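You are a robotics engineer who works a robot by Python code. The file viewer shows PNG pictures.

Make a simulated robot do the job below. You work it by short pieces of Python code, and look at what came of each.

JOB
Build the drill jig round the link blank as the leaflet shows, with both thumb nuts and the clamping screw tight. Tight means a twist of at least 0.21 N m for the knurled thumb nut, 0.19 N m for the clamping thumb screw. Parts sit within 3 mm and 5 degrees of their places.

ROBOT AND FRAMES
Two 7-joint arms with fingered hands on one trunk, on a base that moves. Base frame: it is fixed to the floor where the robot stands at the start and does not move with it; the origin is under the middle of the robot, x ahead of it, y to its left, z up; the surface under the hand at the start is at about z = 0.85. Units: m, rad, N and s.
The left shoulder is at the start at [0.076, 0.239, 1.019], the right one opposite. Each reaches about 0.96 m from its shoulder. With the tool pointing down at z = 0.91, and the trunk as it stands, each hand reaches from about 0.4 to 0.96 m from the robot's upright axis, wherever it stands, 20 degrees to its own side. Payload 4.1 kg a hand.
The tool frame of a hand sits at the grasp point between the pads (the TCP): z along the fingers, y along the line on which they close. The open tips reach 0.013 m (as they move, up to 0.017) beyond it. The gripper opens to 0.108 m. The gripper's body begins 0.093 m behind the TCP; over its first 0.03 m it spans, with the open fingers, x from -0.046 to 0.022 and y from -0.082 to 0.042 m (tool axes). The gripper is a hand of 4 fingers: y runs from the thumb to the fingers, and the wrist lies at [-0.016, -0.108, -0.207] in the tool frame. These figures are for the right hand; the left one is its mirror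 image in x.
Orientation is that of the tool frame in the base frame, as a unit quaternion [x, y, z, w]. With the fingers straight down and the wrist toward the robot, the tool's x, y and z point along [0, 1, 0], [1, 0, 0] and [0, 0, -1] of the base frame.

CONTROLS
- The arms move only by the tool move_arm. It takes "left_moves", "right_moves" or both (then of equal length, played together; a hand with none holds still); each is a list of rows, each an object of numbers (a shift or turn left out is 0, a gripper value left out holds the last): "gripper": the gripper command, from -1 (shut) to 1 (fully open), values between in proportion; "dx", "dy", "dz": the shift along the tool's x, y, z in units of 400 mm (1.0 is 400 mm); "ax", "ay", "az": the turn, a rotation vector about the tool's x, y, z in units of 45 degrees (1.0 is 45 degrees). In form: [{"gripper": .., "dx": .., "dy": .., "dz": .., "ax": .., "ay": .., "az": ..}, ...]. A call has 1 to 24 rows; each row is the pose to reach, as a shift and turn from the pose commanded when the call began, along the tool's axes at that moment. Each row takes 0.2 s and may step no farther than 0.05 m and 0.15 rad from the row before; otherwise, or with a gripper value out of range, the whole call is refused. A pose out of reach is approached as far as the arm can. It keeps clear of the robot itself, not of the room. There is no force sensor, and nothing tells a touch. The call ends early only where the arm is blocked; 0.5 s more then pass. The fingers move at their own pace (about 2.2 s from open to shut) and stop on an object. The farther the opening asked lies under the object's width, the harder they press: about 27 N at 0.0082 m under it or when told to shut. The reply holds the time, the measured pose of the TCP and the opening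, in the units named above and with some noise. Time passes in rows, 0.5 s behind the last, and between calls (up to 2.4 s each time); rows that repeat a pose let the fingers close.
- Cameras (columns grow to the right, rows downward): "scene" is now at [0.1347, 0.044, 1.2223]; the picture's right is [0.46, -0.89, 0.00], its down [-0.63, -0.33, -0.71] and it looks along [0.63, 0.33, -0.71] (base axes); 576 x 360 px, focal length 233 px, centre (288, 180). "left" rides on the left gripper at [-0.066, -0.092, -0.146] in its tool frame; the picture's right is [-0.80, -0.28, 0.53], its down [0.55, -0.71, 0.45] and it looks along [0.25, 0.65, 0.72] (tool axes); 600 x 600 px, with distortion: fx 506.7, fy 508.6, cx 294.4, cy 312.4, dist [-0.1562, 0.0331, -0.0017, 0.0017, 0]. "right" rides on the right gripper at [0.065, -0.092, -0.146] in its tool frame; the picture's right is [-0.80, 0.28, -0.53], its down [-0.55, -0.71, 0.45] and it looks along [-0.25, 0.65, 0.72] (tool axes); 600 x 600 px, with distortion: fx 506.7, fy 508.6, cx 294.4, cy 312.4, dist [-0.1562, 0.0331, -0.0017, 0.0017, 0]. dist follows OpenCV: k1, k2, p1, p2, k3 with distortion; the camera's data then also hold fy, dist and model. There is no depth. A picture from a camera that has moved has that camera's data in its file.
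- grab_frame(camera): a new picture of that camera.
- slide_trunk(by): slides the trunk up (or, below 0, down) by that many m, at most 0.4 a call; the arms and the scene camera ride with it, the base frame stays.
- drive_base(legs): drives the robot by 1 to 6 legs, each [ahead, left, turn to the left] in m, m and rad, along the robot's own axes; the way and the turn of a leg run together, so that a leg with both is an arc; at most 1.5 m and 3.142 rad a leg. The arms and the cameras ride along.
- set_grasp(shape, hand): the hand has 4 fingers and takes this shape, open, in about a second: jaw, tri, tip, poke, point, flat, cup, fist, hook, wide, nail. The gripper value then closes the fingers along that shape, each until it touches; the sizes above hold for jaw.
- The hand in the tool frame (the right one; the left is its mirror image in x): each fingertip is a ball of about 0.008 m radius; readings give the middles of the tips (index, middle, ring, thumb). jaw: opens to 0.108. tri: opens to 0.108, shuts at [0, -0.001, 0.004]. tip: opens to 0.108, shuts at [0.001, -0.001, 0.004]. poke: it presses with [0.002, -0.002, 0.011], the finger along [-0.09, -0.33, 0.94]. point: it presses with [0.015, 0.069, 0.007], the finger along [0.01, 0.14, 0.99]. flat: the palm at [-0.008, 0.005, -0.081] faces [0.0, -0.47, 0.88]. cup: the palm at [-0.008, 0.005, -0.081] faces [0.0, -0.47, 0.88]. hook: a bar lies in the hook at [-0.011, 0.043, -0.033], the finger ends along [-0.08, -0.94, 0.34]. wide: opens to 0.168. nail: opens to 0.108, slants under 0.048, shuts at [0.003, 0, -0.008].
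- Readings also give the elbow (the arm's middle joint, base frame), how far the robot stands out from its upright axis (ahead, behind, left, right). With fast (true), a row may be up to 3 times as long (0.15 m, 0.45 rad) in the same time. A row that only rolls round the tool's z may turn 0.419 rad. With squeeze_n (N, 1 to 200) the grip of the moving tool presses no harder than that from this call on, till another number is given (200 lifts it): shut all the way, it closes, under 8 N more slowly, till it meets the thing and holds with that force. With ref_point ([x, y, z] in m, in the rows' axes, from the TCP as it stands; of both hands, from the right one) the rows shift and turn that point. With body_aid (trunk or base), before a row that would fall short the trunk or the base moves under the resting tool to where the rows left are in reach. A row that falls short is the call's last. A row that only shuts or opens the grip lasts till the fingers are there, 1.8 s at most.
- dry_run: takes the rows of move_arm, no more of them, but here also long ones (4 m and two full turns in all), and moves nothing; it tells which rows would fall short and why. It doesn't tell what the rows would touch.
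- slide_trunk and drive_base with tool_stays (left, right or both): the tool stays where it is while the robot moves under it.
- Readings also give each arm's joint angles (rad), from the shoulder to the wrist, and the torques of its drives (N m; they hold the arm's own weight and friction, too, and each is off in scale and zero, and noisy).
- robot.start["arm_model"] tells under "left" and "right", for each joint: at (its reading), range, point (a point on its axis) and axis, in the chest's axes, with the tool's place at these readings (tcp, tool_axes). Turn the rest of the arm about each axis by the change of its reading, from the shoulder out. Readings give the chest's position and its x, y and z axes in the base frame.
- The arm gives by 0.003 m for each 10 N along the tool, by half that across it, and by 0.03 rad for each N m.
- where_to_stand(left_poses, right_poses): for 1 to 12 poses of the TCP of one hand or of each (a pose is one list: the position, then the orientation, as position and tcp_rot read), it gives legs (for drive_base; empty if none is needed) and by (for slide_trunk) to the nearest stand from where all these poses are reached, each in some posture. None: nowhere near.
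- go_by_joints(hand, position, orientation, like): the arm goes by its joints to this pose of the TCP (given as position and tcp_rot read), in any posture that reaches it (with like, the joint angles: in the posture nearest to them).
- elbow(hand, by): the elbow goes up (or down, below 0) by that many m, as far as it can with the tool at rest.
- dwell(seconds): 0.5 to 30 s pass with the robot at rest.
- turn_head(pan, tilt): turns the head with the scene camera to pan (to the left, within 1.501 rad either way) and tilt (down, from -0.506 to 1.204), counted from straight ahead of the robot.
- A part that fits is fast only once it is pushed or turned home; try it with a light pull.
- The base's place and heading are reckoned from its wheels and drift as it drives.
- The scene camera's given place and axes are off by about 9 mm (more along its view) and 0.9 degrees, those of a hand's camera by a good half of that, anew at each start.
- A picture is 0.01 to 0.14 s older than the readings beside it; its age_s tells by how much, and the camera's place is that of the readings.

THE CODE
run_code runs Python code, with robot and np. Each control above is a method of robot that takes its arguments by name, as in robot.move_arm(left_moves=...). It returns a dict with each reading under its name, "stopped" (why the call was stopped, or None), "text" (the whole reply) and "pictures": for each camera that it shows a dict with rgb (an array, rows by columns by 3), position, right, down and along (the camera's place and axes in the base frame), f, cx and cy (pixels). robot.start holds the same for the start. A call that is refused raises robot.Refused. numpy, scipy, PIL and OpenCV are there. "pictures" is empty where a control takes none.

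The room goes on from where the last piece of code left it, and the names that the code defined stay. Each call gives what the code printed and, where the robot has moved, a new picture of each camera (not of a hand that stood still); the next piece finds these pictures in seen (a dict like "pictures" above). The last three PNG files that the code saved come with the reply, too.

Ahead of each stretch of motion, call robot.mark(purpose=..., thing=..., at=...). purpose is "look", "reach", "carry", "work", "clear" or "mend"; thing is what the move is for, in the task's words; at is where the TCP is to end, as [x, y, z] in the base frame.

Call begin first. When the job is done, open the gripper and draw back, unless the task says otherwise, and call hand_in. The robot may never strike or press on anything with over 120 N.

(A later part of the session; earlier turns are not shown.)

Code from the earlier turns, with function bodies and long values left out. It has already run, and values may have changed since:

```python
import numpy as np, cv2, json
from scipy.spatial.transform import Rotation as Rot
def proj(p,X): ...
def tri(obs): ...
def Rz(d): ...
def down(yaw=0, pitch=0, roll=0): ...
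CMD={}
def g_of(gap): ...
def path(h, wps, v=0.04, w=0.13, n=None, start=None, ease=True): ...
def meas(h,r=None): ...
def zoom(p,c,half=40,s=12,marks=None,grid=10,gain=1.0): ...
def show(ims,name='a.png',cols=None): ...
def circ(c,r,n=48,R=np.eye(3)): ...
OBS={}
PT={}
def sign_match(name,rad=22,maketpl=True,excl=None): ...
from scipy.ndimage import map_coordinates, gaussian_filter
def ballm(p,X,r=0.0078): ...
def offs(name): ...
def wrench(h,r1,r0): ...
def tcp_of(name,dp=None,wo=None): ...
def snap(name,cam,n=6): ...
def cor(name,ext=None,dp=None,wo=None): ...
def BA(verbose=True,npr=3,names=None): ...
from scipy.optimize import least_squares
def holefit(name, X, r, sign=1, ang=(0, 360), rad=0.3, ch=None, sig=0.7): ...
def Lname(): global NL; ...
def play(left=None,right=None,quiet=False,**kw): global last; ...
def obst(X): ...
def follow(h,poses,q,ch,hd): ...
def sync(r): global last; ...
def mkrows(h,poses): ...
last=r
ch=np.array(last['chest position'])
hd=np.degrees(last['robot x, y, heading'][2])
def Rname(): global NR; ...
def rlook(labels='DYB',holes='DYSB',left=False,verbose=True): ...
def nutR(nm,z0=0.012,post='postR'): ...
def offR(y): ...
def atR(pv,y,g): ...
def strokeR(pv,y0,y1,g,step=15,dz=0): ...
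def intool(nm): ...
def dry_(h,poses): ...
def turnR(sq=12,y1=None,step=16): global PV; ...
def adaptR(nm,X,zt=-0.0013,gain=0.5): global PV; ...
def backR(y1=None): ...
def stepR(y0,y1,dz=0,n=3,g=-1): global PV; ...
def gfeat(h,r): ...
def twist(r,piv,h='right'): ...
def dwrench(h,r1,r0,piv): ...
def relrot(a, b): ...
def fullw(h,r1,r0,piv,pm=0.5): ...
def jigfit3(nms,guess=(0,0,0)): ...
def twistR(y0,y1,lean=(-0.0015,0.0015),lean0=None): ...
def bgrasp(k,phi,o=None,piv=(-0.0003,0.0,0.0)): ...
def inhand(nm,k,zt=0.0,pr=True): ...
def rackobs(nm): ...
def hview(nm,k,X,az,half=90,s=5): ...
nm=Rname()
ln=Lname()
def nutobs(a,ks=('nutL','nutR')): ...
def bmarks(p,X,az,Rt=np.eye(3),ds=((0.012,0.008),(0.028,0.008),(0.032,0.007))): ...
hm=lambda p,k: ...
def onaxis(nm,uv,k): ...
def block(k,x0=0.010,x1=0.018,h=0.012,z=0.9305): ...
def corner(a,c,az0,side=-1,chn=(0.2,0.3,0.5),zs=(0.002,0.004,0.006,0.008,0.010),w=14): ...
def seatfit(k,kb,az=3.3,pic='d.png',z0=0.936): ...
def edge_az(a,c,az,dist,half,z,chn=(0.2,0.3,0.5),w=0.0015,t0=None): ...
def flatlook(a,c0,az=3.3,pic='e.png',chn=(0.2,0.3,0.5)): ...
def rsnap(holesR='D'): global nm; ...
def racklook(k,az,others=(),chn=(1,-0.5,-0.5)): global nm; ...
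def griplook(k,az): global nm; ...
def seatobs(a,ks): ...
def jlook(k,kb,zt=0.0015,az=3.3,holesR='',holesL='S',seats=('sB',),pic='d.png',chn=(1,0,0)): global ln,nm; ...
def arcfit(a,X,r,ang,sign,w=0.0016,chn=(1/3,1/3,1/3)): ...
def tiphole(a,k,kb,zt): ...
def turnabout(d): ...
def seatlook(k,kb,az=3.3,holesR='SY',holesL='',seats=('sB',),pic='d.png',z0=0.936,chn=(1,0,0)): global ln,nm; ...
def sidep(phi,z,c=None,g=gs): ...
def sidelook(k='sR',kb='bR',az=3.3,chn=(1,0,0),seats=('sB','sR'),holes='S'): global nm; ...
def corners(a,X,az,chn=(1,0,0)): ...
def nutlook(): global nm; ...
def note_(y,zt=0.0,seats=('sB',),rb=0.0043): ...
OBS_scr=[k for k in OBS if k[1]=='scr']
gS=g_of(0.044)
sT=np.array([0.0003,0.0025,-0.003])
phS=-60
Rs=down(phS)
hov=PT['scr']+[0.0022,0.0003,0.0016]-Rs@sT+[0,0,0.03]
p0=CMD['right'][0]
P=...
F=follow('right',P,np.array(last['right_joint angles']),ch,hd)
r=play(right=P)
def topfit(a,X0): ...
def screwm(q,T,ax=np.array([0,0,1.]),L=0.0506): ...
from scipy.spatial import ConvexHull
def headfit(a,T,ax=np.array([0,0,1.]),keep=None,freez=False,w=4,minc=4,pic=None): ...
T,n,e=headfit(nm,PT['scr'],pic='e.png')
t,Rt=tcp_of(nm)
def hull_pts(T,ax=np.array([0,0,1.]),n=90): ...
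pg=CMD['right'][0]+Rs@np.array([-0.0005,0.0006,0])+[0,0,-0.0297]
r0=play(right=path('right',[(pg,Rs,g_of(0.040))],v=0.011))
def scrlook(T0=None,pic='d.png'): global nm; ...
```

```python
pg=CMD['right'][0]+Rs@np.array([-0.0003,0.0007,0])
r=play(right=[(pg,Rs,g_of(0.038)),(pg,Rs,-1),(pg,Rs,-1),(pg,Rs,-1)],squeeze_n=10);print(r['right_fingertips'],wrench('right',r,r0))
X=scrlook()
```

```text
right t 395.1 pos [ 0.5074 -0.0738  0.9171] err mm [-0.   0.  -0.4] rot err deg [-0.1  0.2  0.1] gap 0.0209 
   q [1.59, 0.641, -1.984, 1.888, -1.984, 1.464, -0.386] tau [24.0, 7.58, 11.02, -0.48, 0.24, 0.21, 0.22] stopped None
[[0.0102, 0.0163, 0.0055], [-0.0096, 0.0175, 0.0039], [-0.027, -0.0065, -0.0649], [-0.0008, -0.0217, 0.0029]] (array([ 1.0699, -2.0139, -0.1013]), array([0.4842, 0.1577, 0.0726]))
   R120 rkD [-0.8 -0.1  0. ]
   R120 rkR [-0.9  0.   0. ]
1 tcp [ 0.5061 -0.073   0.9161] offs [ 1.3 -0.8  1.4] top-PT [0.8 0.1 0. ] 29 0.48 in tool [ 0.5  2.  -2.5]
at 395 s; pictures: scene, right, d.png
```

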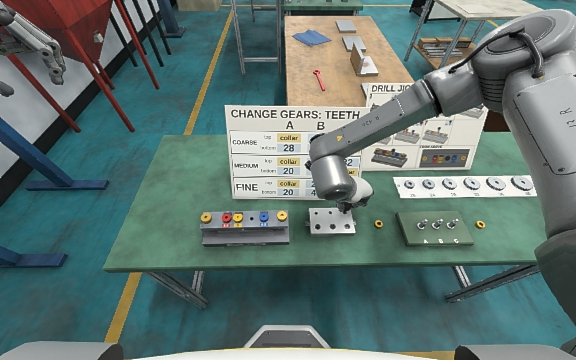

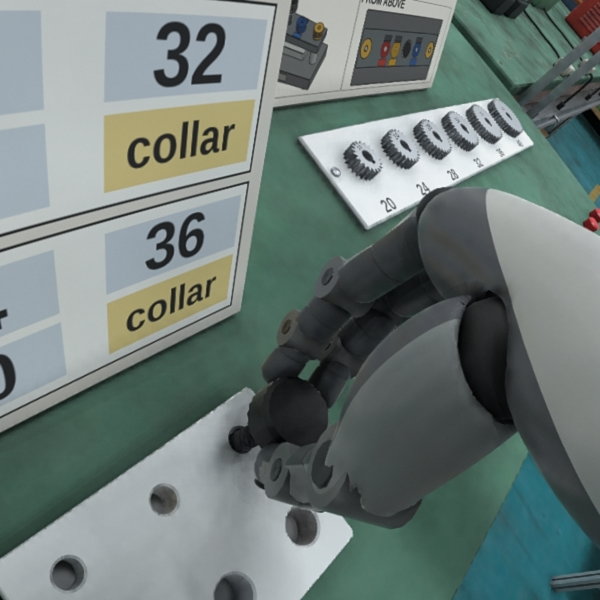

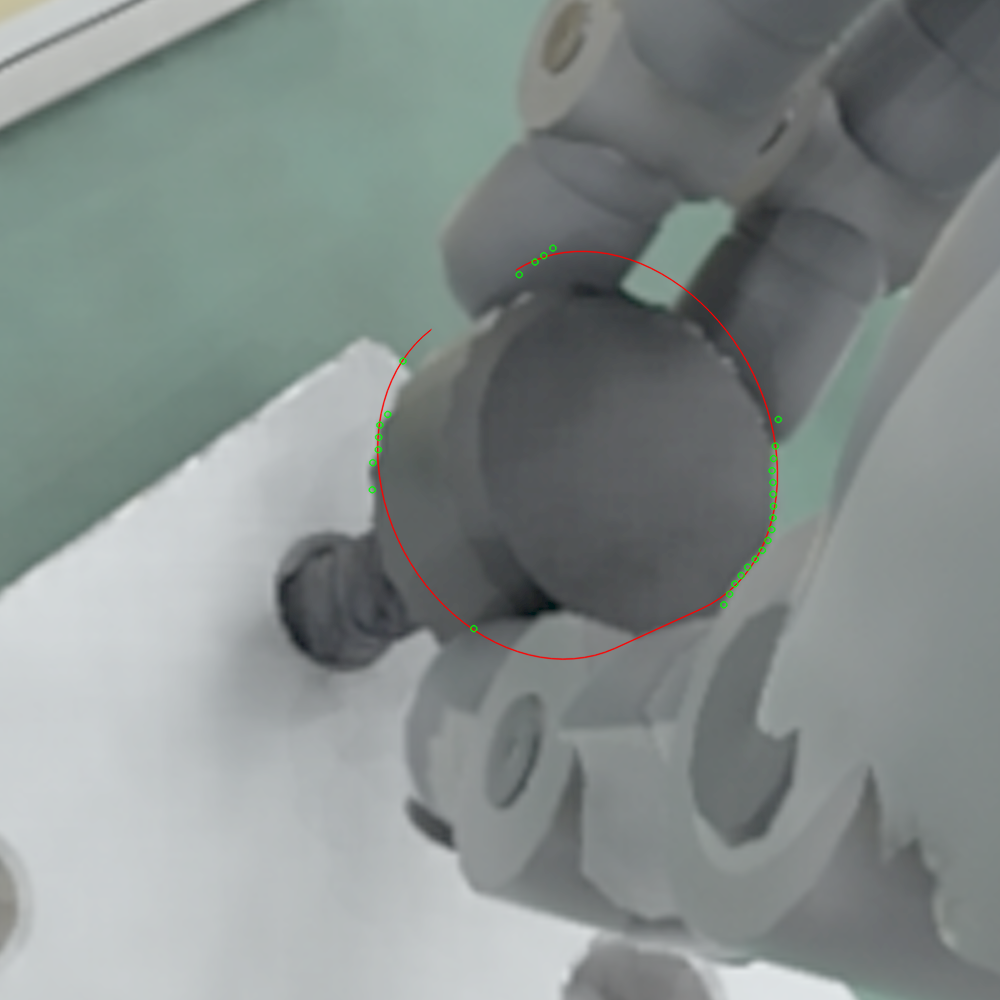

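```python
t,Rt=tcp_of(nm);X,k,e=headfit(nm,t+Rt@np.array([0.3e-3,-1.2e-3,-2.5e-3]),pic='e.png');print(k,e,np.round(Rt.T@(X-t)*1e3,1),np.round((X-PT['scr'])*1e3,1))
robot.mark(purpose='carry',thing='clamping thumb screw',at=[0.4474,0.2056,0.985])
Rj=down(55);oJ=np.array([0.0023,0.0003,0.003])
hv=np.r_[PT['jS'][:2],0.998]+oJ-Rj@np.array([0.0003,0.001,0])
P=path('right',[(pg+[0,0,0.026],Rs,-1)],v=0.008)
P+=path('right',[(pg+[-0.008,0.02,0.075],down(-48),-1),(np.array([0.468,0.06,1.022]),down(-5),-1),(np.array([0.451,0.185,1.022]),down(45),-1),(hv+[0,-0.001,0.010],down(54),-1),(hv,Rj,-1)],v=0.03,w=0.14,start=P[-1])
dry_('right',P);F=follow('right',P,np.array(last['right_joint angles']),ch,hd);print(len(P),hv,'clear',min(f[2] for f in F))
r0=play(right=P,squeeze_n=10);print(r0['right_fingertips'])
def both(seats=('sR',),holesL=''):
    global nm,ln
    robot.grab_frame(camera='right');nm=Rname();snap(nm,'right');ln=Lname();snap(ln,'left')
    sign_match(ln,maketpl=False)
    for kk in ['sgA0','sgB1','sgB2','sgB3','sgH1','sgbot1']: OBS.pop((ln,kk),None)
    n=sign_match(nm,maketpl=False);OBS.pop((nm,'sgbot1'),None);g=seatobs(nm,seats)+nutobs(nm,('nutL',));BA(verbose=False);t,Rt=tcp_of(nm);print(nm,n,g,'tcp',np.round(t,4),'offs',np.round(offs(nm)*1e3,1))
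both(('sR','sY'))
t,Rt=tcp_of(nm);X,k,e=headfit(nm,t+Rt@np.array([0.3e-3,-1.2e-3,-2.5e-3]));print(k,e,np.round(Rt.T@(X-t)*1e3,1))
p=cor(nm);L=cor(ln);hs=lambda q:[(proj(q,circ(PT['jS']+[0,0,0.001],0.006)),(255,0,255))]
show([zoom(p,proj(p,X-[0,0,0.045]),90,5,marks=screwm(p,X,L=0.068)+hs(p),grid=0,gain=1.6),zoom(L,proj(L,X-[0,0,0.045]),45,10,marks=screwm(L,X,L=0.068)+hs(L),grid=0,gain=1.6)],'d.png')
```

```text
41 0.34 [-0.  -0.8 -2.5] [-1.1  2.3 -0. ]
22 [0.4495 0.2051 1.001 ] clear 0.05465936975558798
right t 400.0 pos [0.4495 0.2035 1.0015] err mm [-0.  -1.6  0.5] rot err deg [ 0.   0.  -0.3] gap 0.0209 
   q [1.951, 0.41, -1.936, 1.997, -2.349, 0.607, -1.545] tau [22.12, 10.44, 11.93, -2.39, -0.26, -0.49, 0.27] stopped None
[[0.0101, 0.0155, 0.0054], [-0.0094, 0.0177, 0.004], [-0.0278, -0.0057, -0.071], [-0.0008, -0.0217, 0.0029]]
   R121 sR [1.3 0.8 0. ] 4.03 0.02
   R121 sY [1.1 1.2 0. ] 2.3 0.01
   R121 nutL [1.3 1.7 0. ] 4.2 0.02
R121 0 ['sR', 'sY', 'nutL'] tcp [0.4465 0.2049 0.9994] offs [3.  0.2 1.6]
52 0.25 [ 0.1 -0.9 -2.5]
at 400 s; pictures: scene, right, e.png, d.png
```

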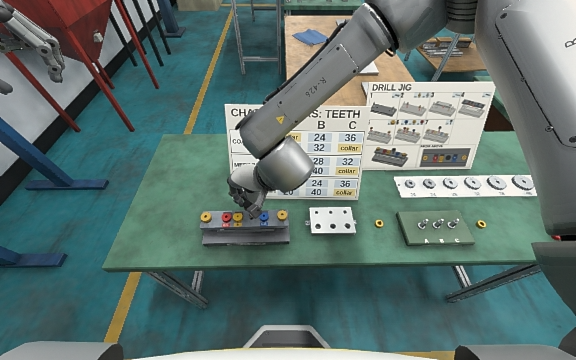

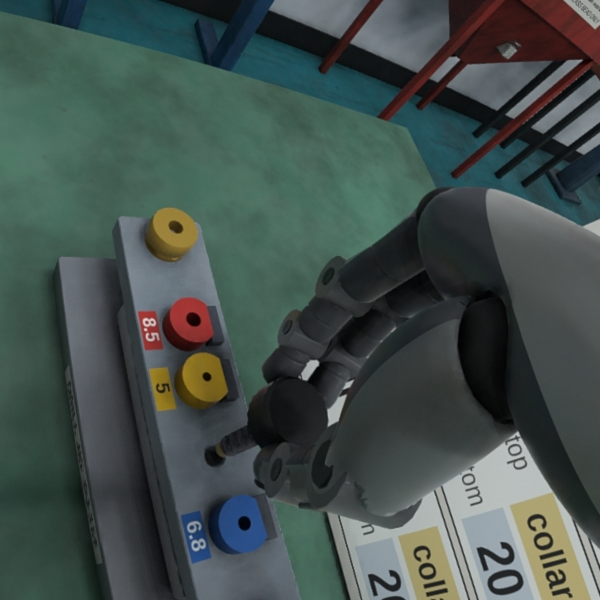

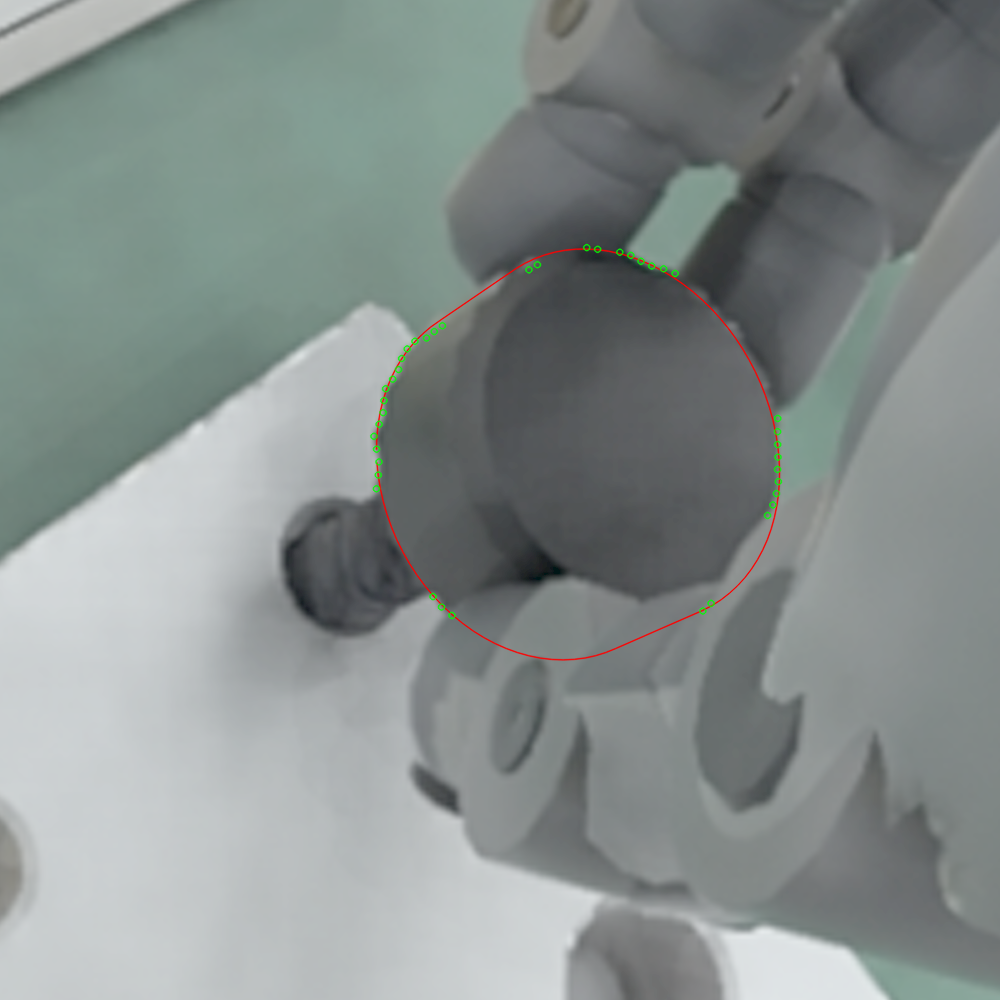

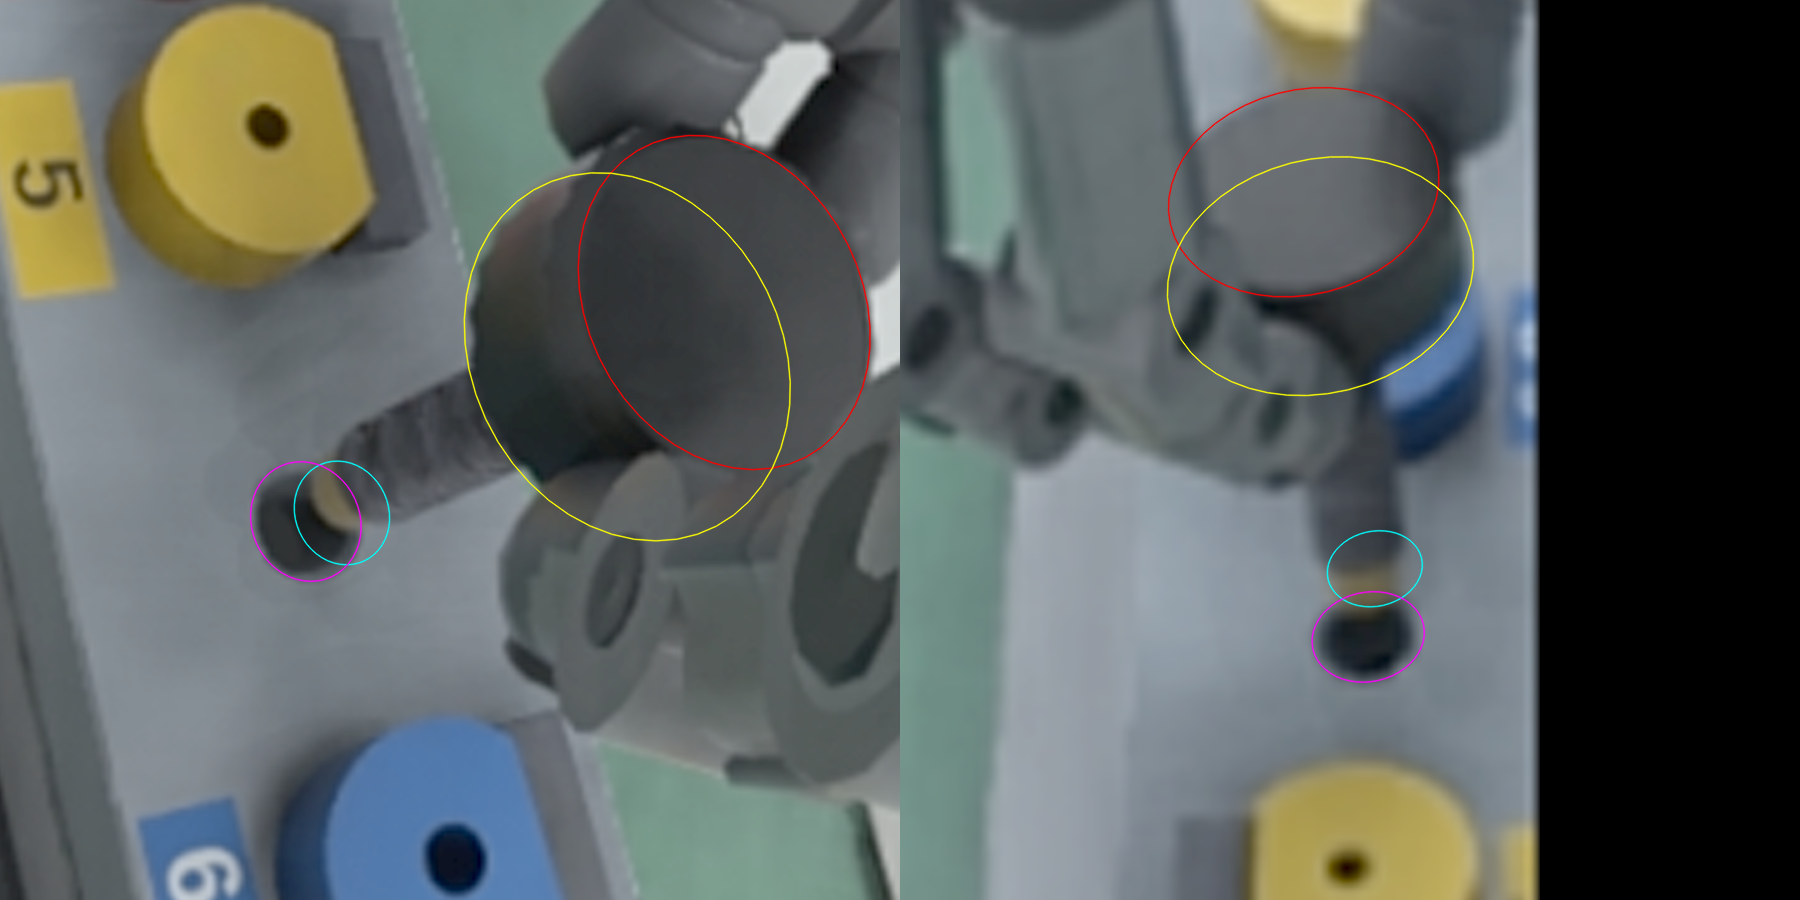

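```python
Xh=X.copy()
show([zoom(p,proj(p,X-[0,0,0.058]),30,15,grid=5,gain=1.6),zoom(L,proj(L,X-[0,0,0.060]),18,25,grid=5,gain=1.6)],'e.png')
```

```text
at 400 s; pictures: e.png
```

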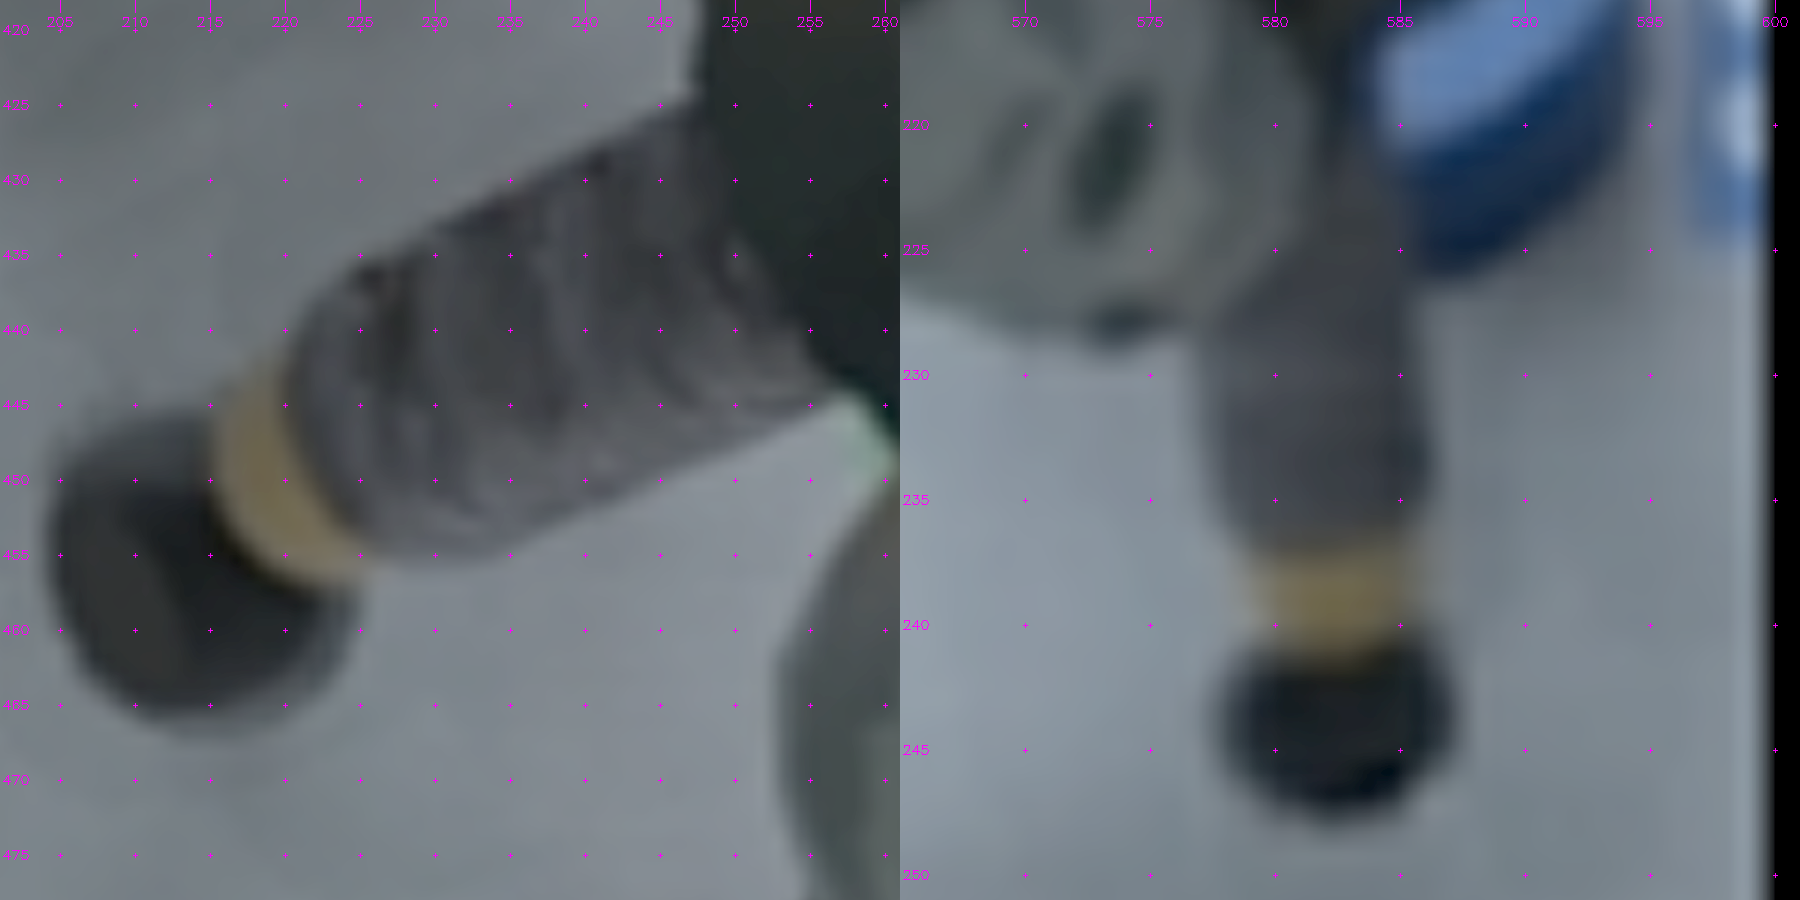

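```python
Tt,e=tri([(p,222.3,448.9),(L,582.4,238.7)]);Hh,e2=tri([(p,214.3,456.3),(L,582.5,243.9)])
print('tip',np.round(Tt,4),e,'hole',np.round(Hh,4),e2,PT['jS'])
Y,r_,e,uv=holefit(nm,Tt,0.004,sign=-1,ang=(170,330),rad=0.25,ch=[1,0.5,-0.5]);print(np.round((Y-Tt)*1e3,2),round(r_*1e3,2),round(e,2),uv)
ax=(Xh-Tt);Ls=np.linalg.norm(ax);ax/=Ls;print('head',np.round(Xh,4),'len',round(Ls*1e3,1),'axis',np.round(ax,4),'tilt',np.degrees(np.arccos(ax[2])),'tip-hole',np.round((Tt-Hh)*1e3,1))
R_=Rot.from_rotvec(np.cross([0,0,1.],ax)).as_matrix()
def sm(q,Tt,ax): 
    R_=Rot.from_rotvec(np.cross([0,0,1.],ax)).as_matrix()
    return [(proj(q,circ(Tt,0.004,R=R_)),(255,255,0)),(proj(q,circ(Tt+ax*0.007,0.0048,R=R_)),(0,255,255)),(proj(q,circ(Tt+ax*0.03,0.0048,R=R_)),(0,255,255)),(proj(q,circ(PT['jS']+[0,0,0.001],0.006)),(255,0,255)),(proj(q,circ(PT['jS'],0.005)),(255,0,255))]
show([zoom(p,proj(p,X-[0,0,0.058]),30,15,marks=sm(p,Tt,ax),grid=0,gain=1.6),zoom(L,proj(L,X-[0,0,0.060]),18,25,marks=sm(L,Tt,ax),grid=0,gain=1.6)],'e.png')
```

```text
tip [0.4469 0.2064 0.9336] [array([-0.2, -0. ]), array([-0.1, -0. ])] hole [0.448  0.2055 0.9216] [array([-0.1, -0. ]), array([-0., -0.])] [0.4475 0.2058 0.9217]
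[0.61 0.17 0.  ] 4.2 0.05 [223.1522 448.3682]
head [0.4459 0.2043 1.0019] len 68.4 axis [-0.0149 -0.0319  0.9994] tilt 2.0183862914291115 tip-hole [-1.1  1.  12. ]
at 400 s; pictures: e.png
```

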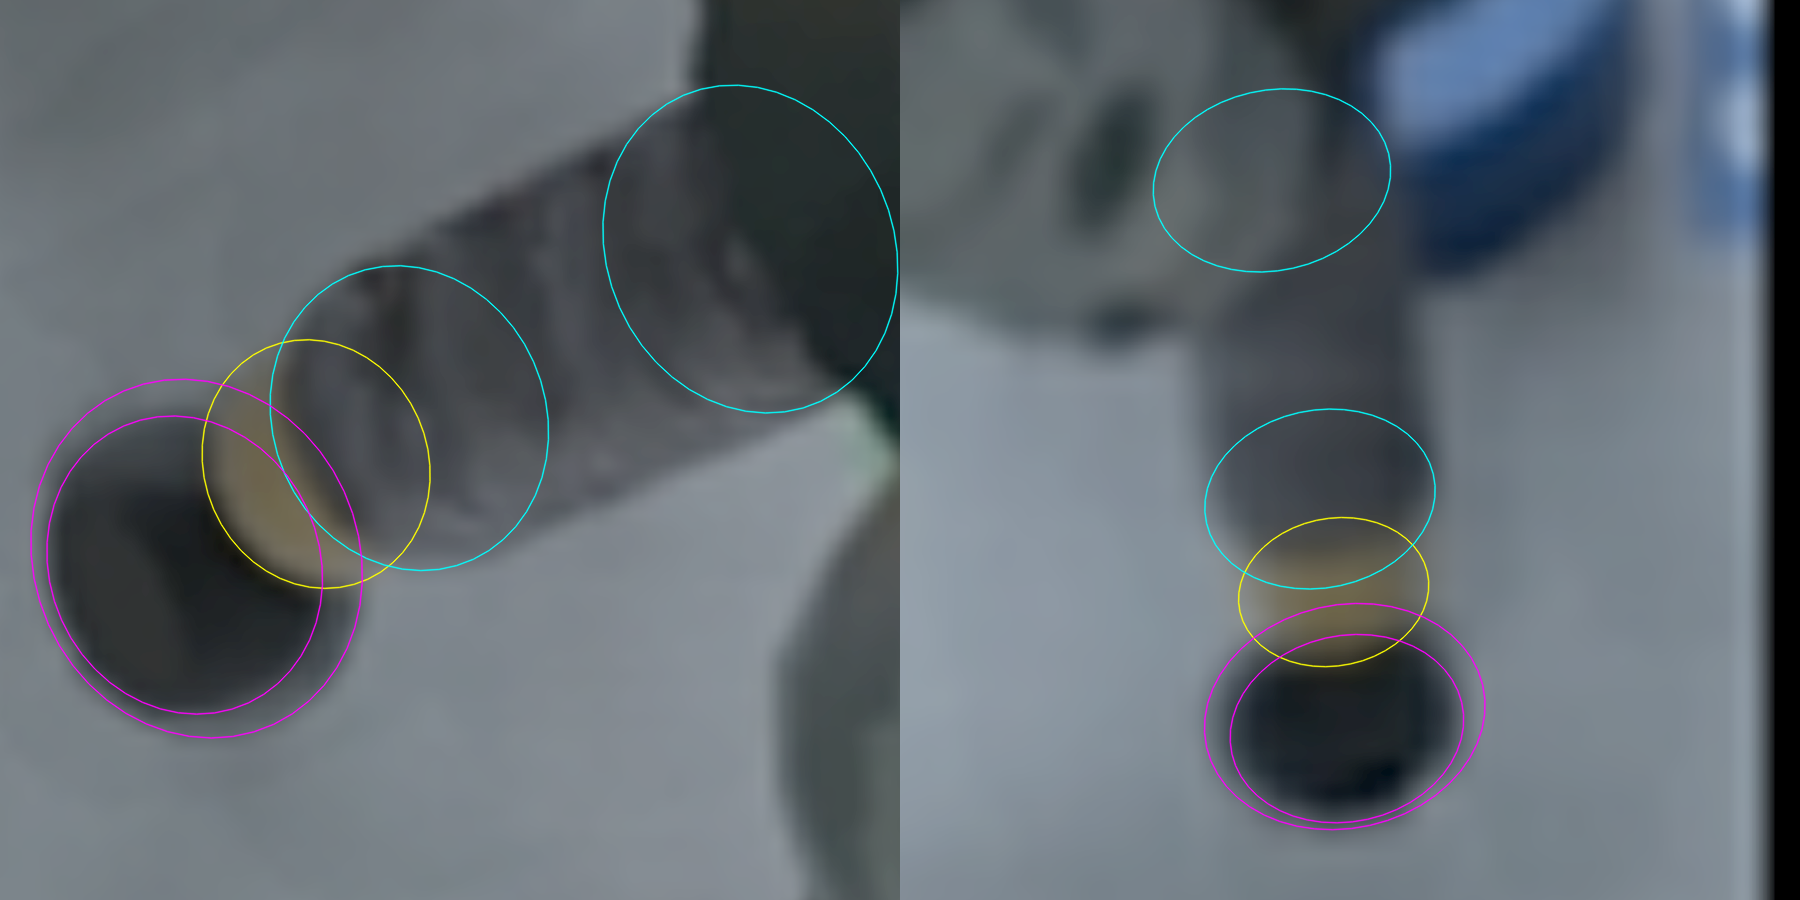

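```python
t,Rt=tcp_of(nm);Tt=Tt+[0.0003,0.0001,0];ax=(Xh-Tt)/np.linalg.norm(Xh-Tt)
hT=Rt.T@(Xh-t);tT=Rt.T@(Tt-t);print(hT*1e3,tT*1e3)
Rw=Rot.from_rotvec(np.cross(ax,[0,0,1.])).as_matrix()
p0,R0_,_=CMD['right'];R55=Rw@R0_;off=p0+R0_@tT-Tt;print('off',off*1e3)
HS=np.array([0.4477,0.2057])
def spose(y,ztip,dxy=(0,0),g=-1): R_=Rz(y-55)@R55;return (np.r_[HS+dxy,ztip]+off-R_@tT,R_,g)
r0=play(right=path('right',[spose(55,0.9252)],v=0.004),squeeze_n=10)
def tiplook(pic='e.png'):
    both(('sR','sY'));t,Rt=tcp_of(nm);T=t+Rt@tT;H=t+Rt@hT;a_=(H-T)/np.linalg.norm(H-T)
    X,k,e=headfit(nm,H);print('tip by hand',np.round(T,4),'tip-hole',np.round((T-np.r_[HS,0.9228])*1e3,1),'axis',np.round(a_,3),'head in tool',np.round(Rt.T@(X-t)*1e3,1),k,e)
    p=cor(nm);L=cor(ln)
    show([zoom(p,proj(p,T+[0,0,0.015]),36,12,marks=sm(p,T,a_),grid=0,gain=1.6),zoom(L,proj(L,T+[0,0,0.015]),24,18,marks=sm(L,T,a_),grid=0,gain=1.6),zoom(p,proj(p,T+[0,0,0.015]),36,12,grid=0,gain=1.6),zoom(L,proj(L,T+[0,0,0.015]),24,18,grid=0,gain=1.6)],pic,cols=2);return T
T=tiplook()
```

```text
[ 0.0961 -0.9188 -2.5007] [ 0.286   1.829  65.8201]
off [3.1443 0.2726 1.595 ]
right t 401.1 pos [0.4511 0.2055 0.9937] err mm [-0.2 -1.   1.1] rot err deg [-0.  -0.  -0.3] gap 0.0209 
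   q [1.977, 0.375, -1.976, 1.948, -2.281, 0.557, -1.58] tau [21.67, 11.78, 11.44, -2.39, -0.18, -0.44, 0.3] stopped None
   R122 sR [ 0.5 -0.7  0. ] 4.01 0.04
   R122 sY [ 0.4 -0.4  0. ] 2.28 0.01
   R122 nutL [ 0.6 -0.2  0. ] 4.17 0.03
R122 0 ['sR', 'sY', 'nutL'] tcp [0.4491 0.2063 0.9916] offs [2.2 0.2 1.1]
tip by hand [0.4487 0.2058 0.9257] tip-hole [1.  0.1 2.9] axis [-0.001 -0.001  1.   ] head in tool [ 0.1 -1.2 -2.5] 54 0.3
at 401 s; pictures: scene, right, e.png
```

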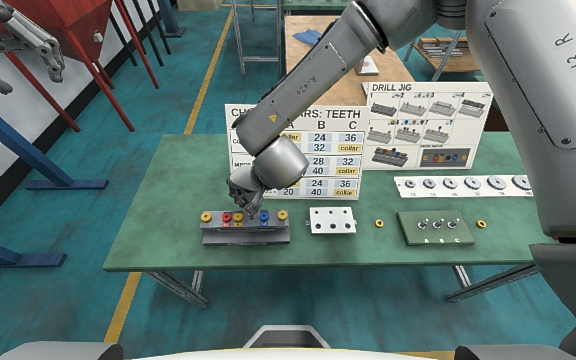

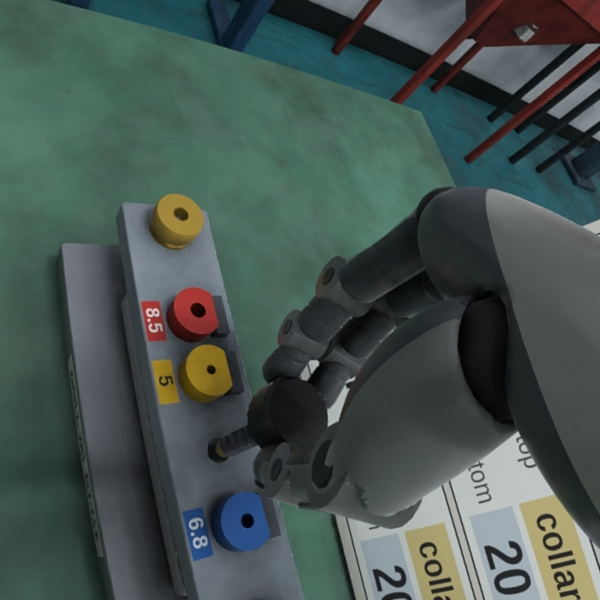

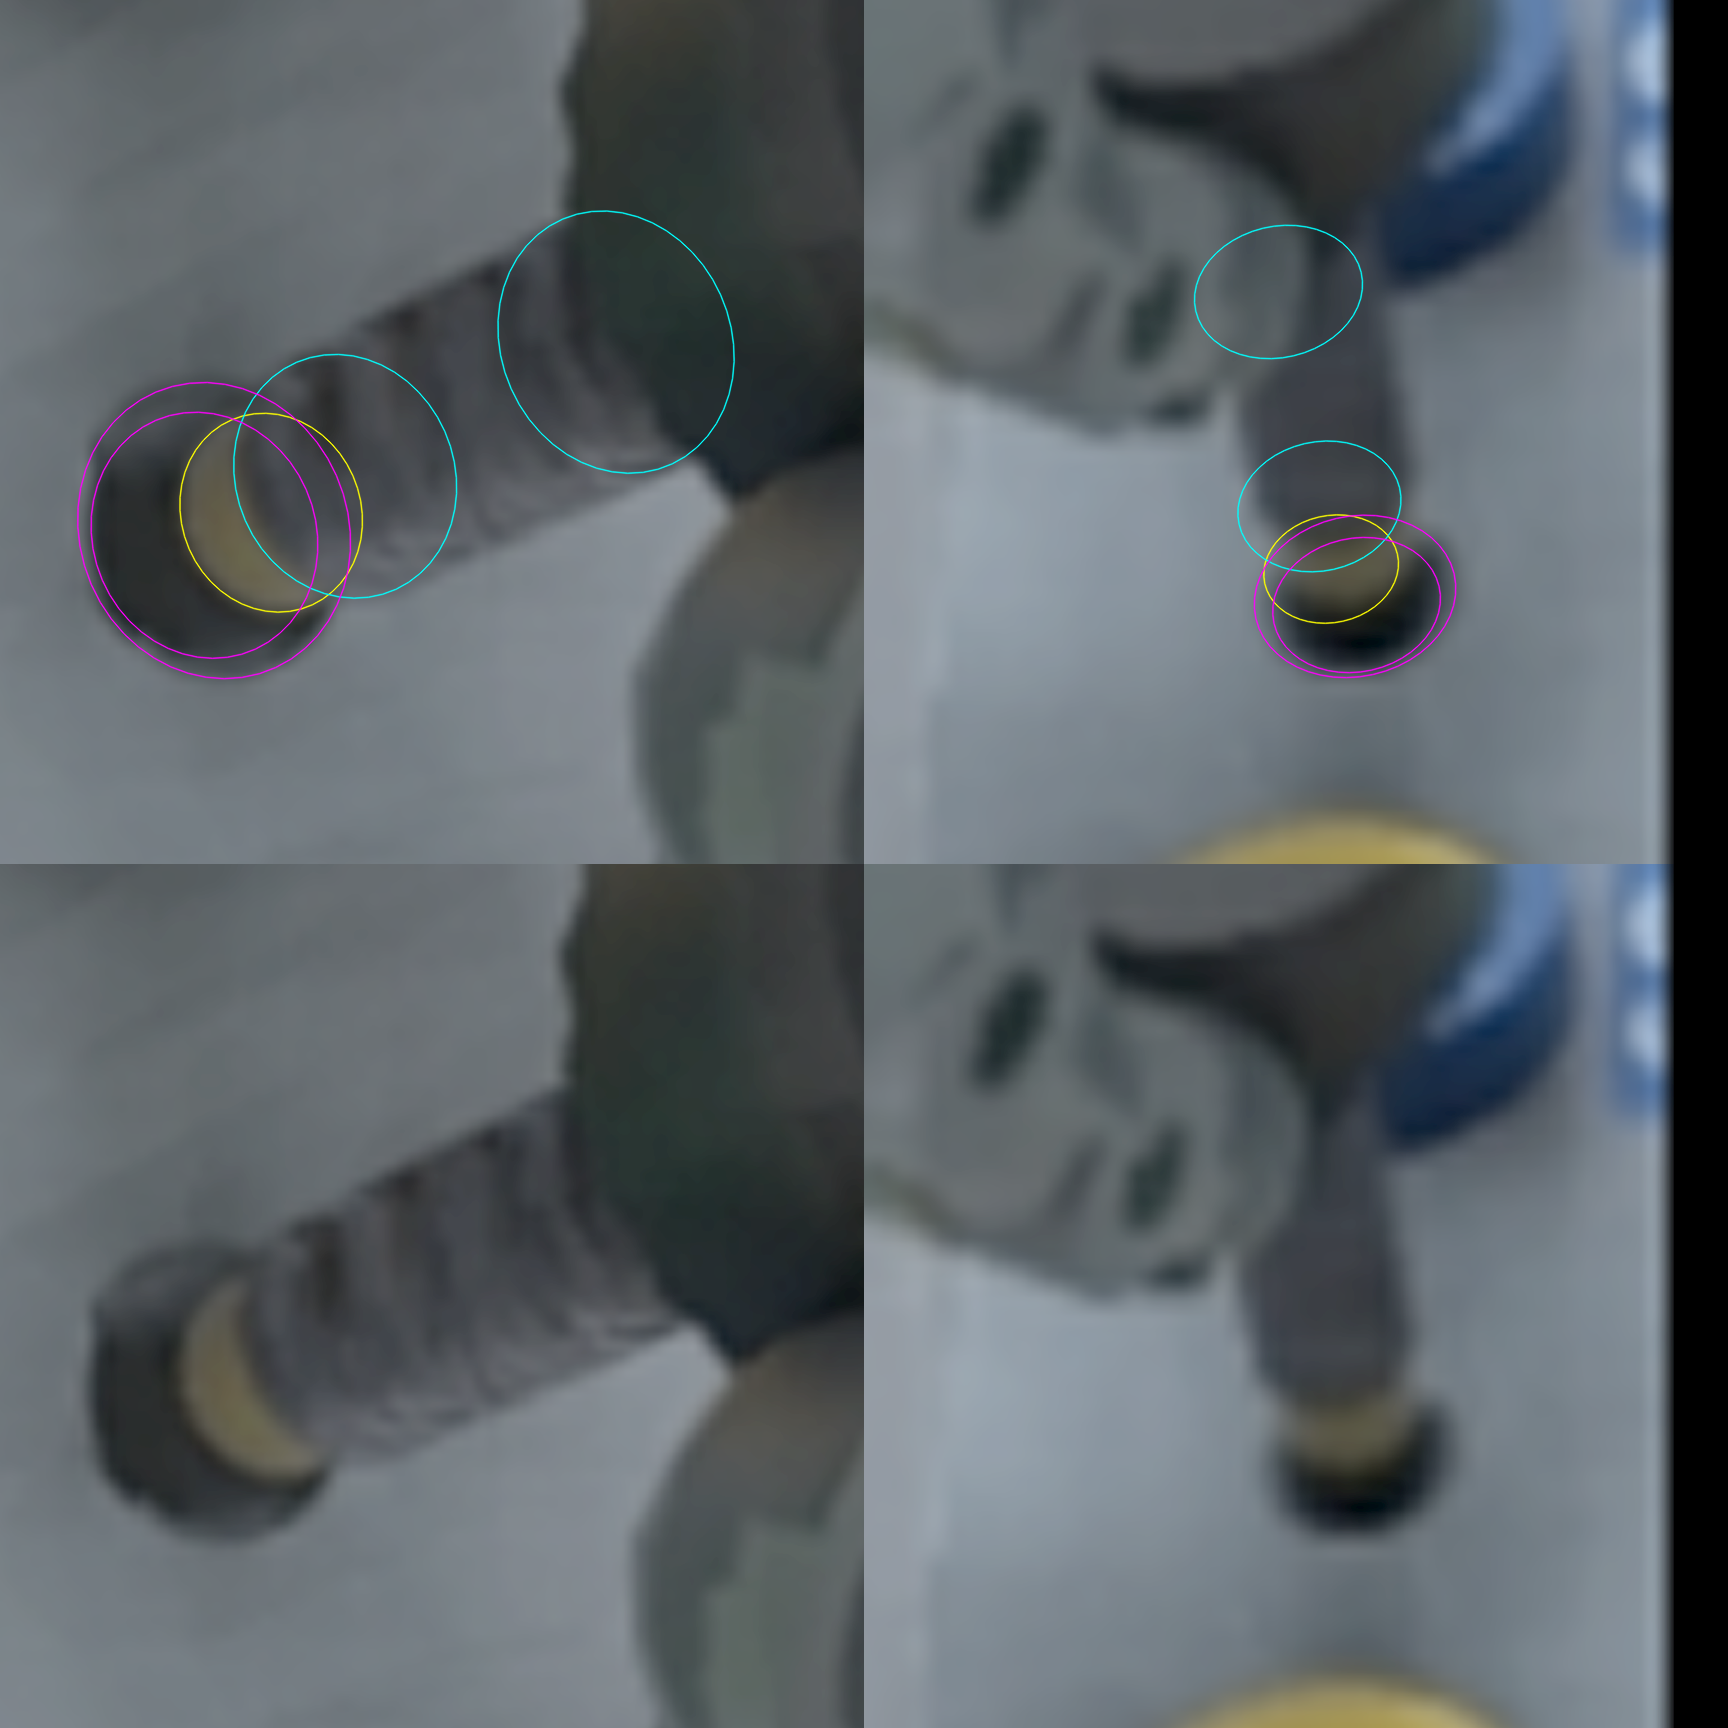

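```python
off=off+[-0.0007,0,-0.0005]
zt_=0.9252;rs=[]
def lower(zs,tag=''):
    global zt_
    r=play(right=[spose(55,z) for z in zs],squeeze_n=10,quiet=True);zt_=zs[-1];F,M=wrench('right',r,r0);e=(meas('right',r)[0]-CMD['right'][0])*1e3
    print(round(zt_,4),'F',np.round(F,1),'err',np.round(e,1),np.round(np.array(r['right_fingertips'])[[0,1,3]]*1e3,1).tolist());return F,e
F,e=lower([0.9245,0.9225,0.920,0.9175,0.915])
F,e=lower([0.9135,0.912])
T=tiplook()
```

```text
0.915 F [ 0.6 -0.4 -1. ] err [-0.1 -1.5 -0.2] [[10.1, 15.5, 5.4], [-9.4, 17.7, 4.0], [-0.8, -21.7, 2.9]]
0.912 F [ 0.9  0.2 -1.7] err [ 1.3 -0.4 -0.3] [[9.7, 17.2, 4.2], [-9.4, 17.7, 4.0], [-0.8, -21.7, 2.9]]
   R123 sR [-0.2 -0.5  0. ] 4.03 0.02
   R123 sY [-0.2 -0.3  0. ] 2.31 0.02
   R123 nutL [-0.2 -0.   0. ] 4.2 0.04
R123 0 ['sR', 'sY', 'nutL'] tcp [0.4486 0.2062 0.9767] offs [2.  0.3 2.2]
tip by hand [0.4481 0.2057 0.9109] tip-hole [  0.4  -0.  -11.9] axis [-0.001 -0.001  1.   ] head in tool [-0.  -1.2 -2.5] 54 0.44
at 404 s; pictures: scene, right, e.png
```

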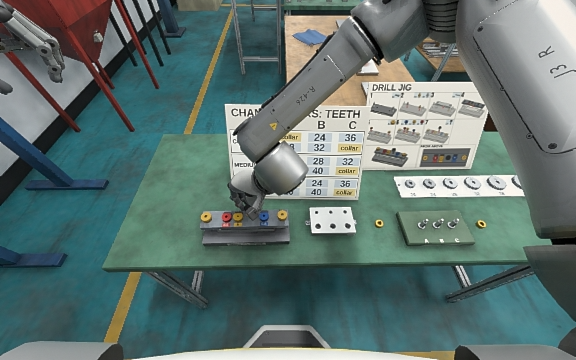

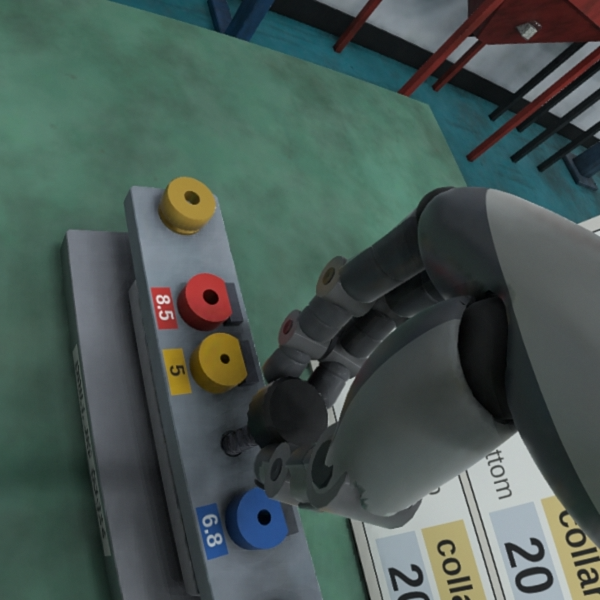

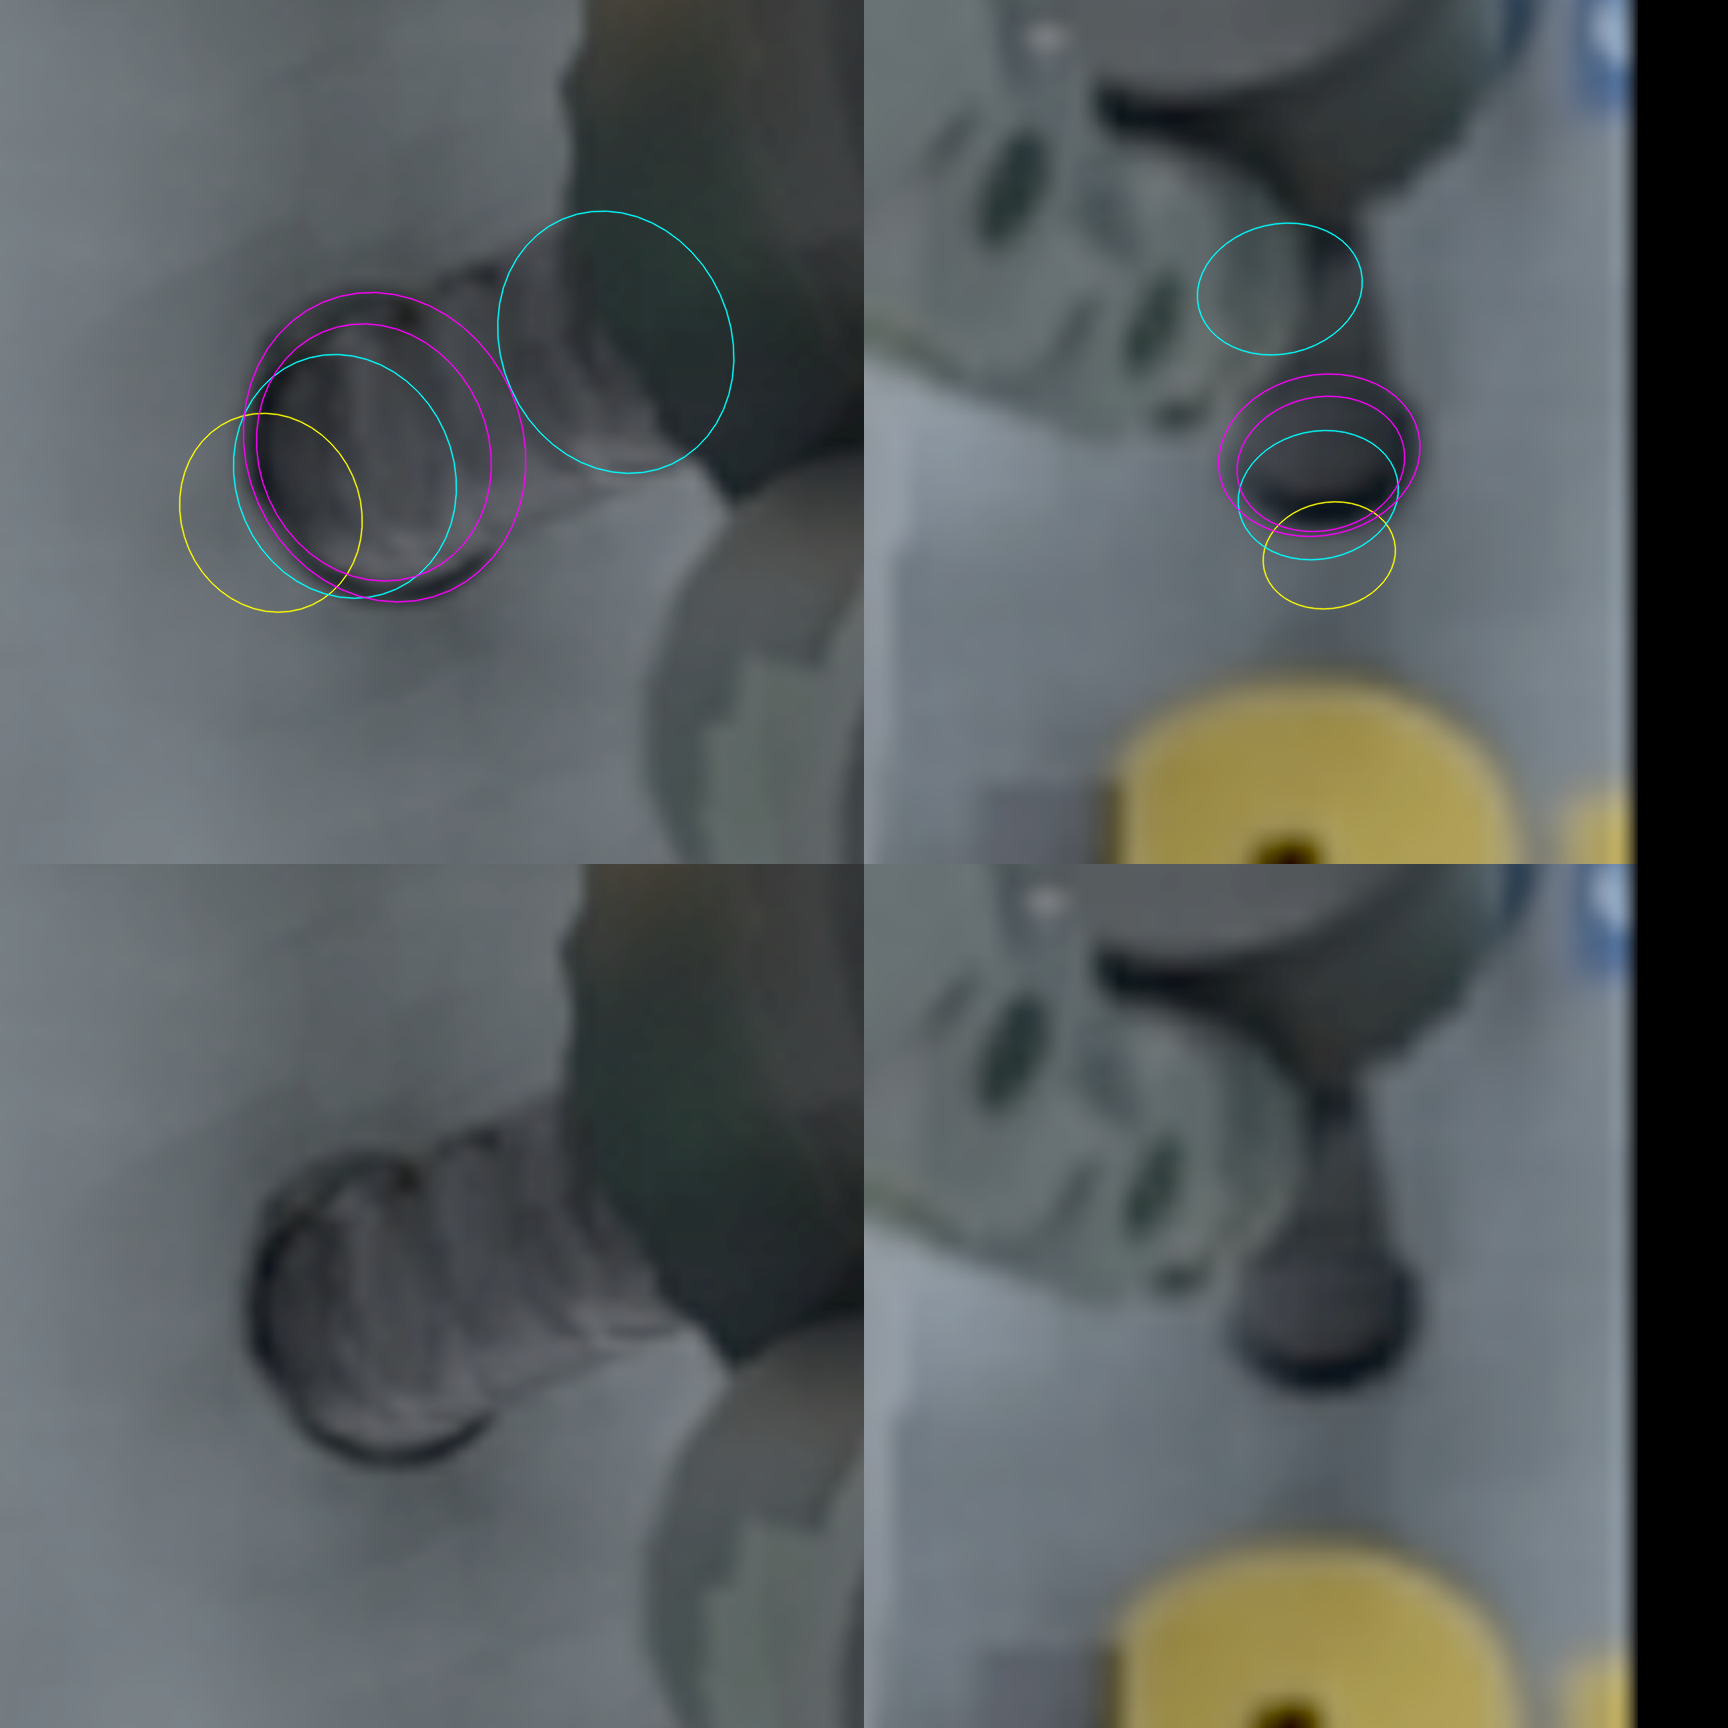

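```python
off=off+[-0.0003,0,-0.001*0]
while zt_>0.8965:
    F,e=lower([zt_-0.0015,zt_-0.003])
    if F[2]>3 or e[2]>1.8: break
T=tiplook()
```

```text
0.909 F [ 1.2 -1.2  0.6] err [-0.9 -1.1  0.8] [[9.7, 17.2, 4.2], [-9.4, 17.7, 4.0], [-0.8, -21.7, 2.9]]
0.906 F [ 1.5  0.4 -0.3] err [ 0.5 -1.9  0.6] [[9.7, 17.2, 4.2], [-9.4, 17.7, 4.0], [-0.8, -21.7, 2.9]]
0.903 F [ 1.7 -1.3  0.2] err [ 0.5 -0.3 -1.4] [[9.7, 17.2, 4.2], [-9.4, 17.7, 4.0], [-0.8, -21.7, 2.9]]
0.9 F [-1.   0.9  4.7] err [ 0.4 -0.5 -0.1] [[9.7, 17.2, 4.2], [-9.4, 17.7, 4.0], [-0.1, -21.5, 2.7]]
   R124 sR [ 1.  -0.1  0. ] 4.05 0.03
   R124 sY [ 1. -0.  0.] 2.3 0.02
   R124 nutL [1.  0.4 0. ] 4.23 0.02
R124 0 ['sR', 'sY', 'nutL'] tcp [0.4483 0.2066 0.9655] offs [ 2.  -0.1  1.4]
tip by hand [0.4478 0.2061 0.8997] tip-hole [  0.1   0.4 -23.1] axis [-0.001 -0.001  1.   ] head in tool [ 0.1 -0.7 -2.5] 51 0.42
at 408 s; pictures: scene, right, e.png
```

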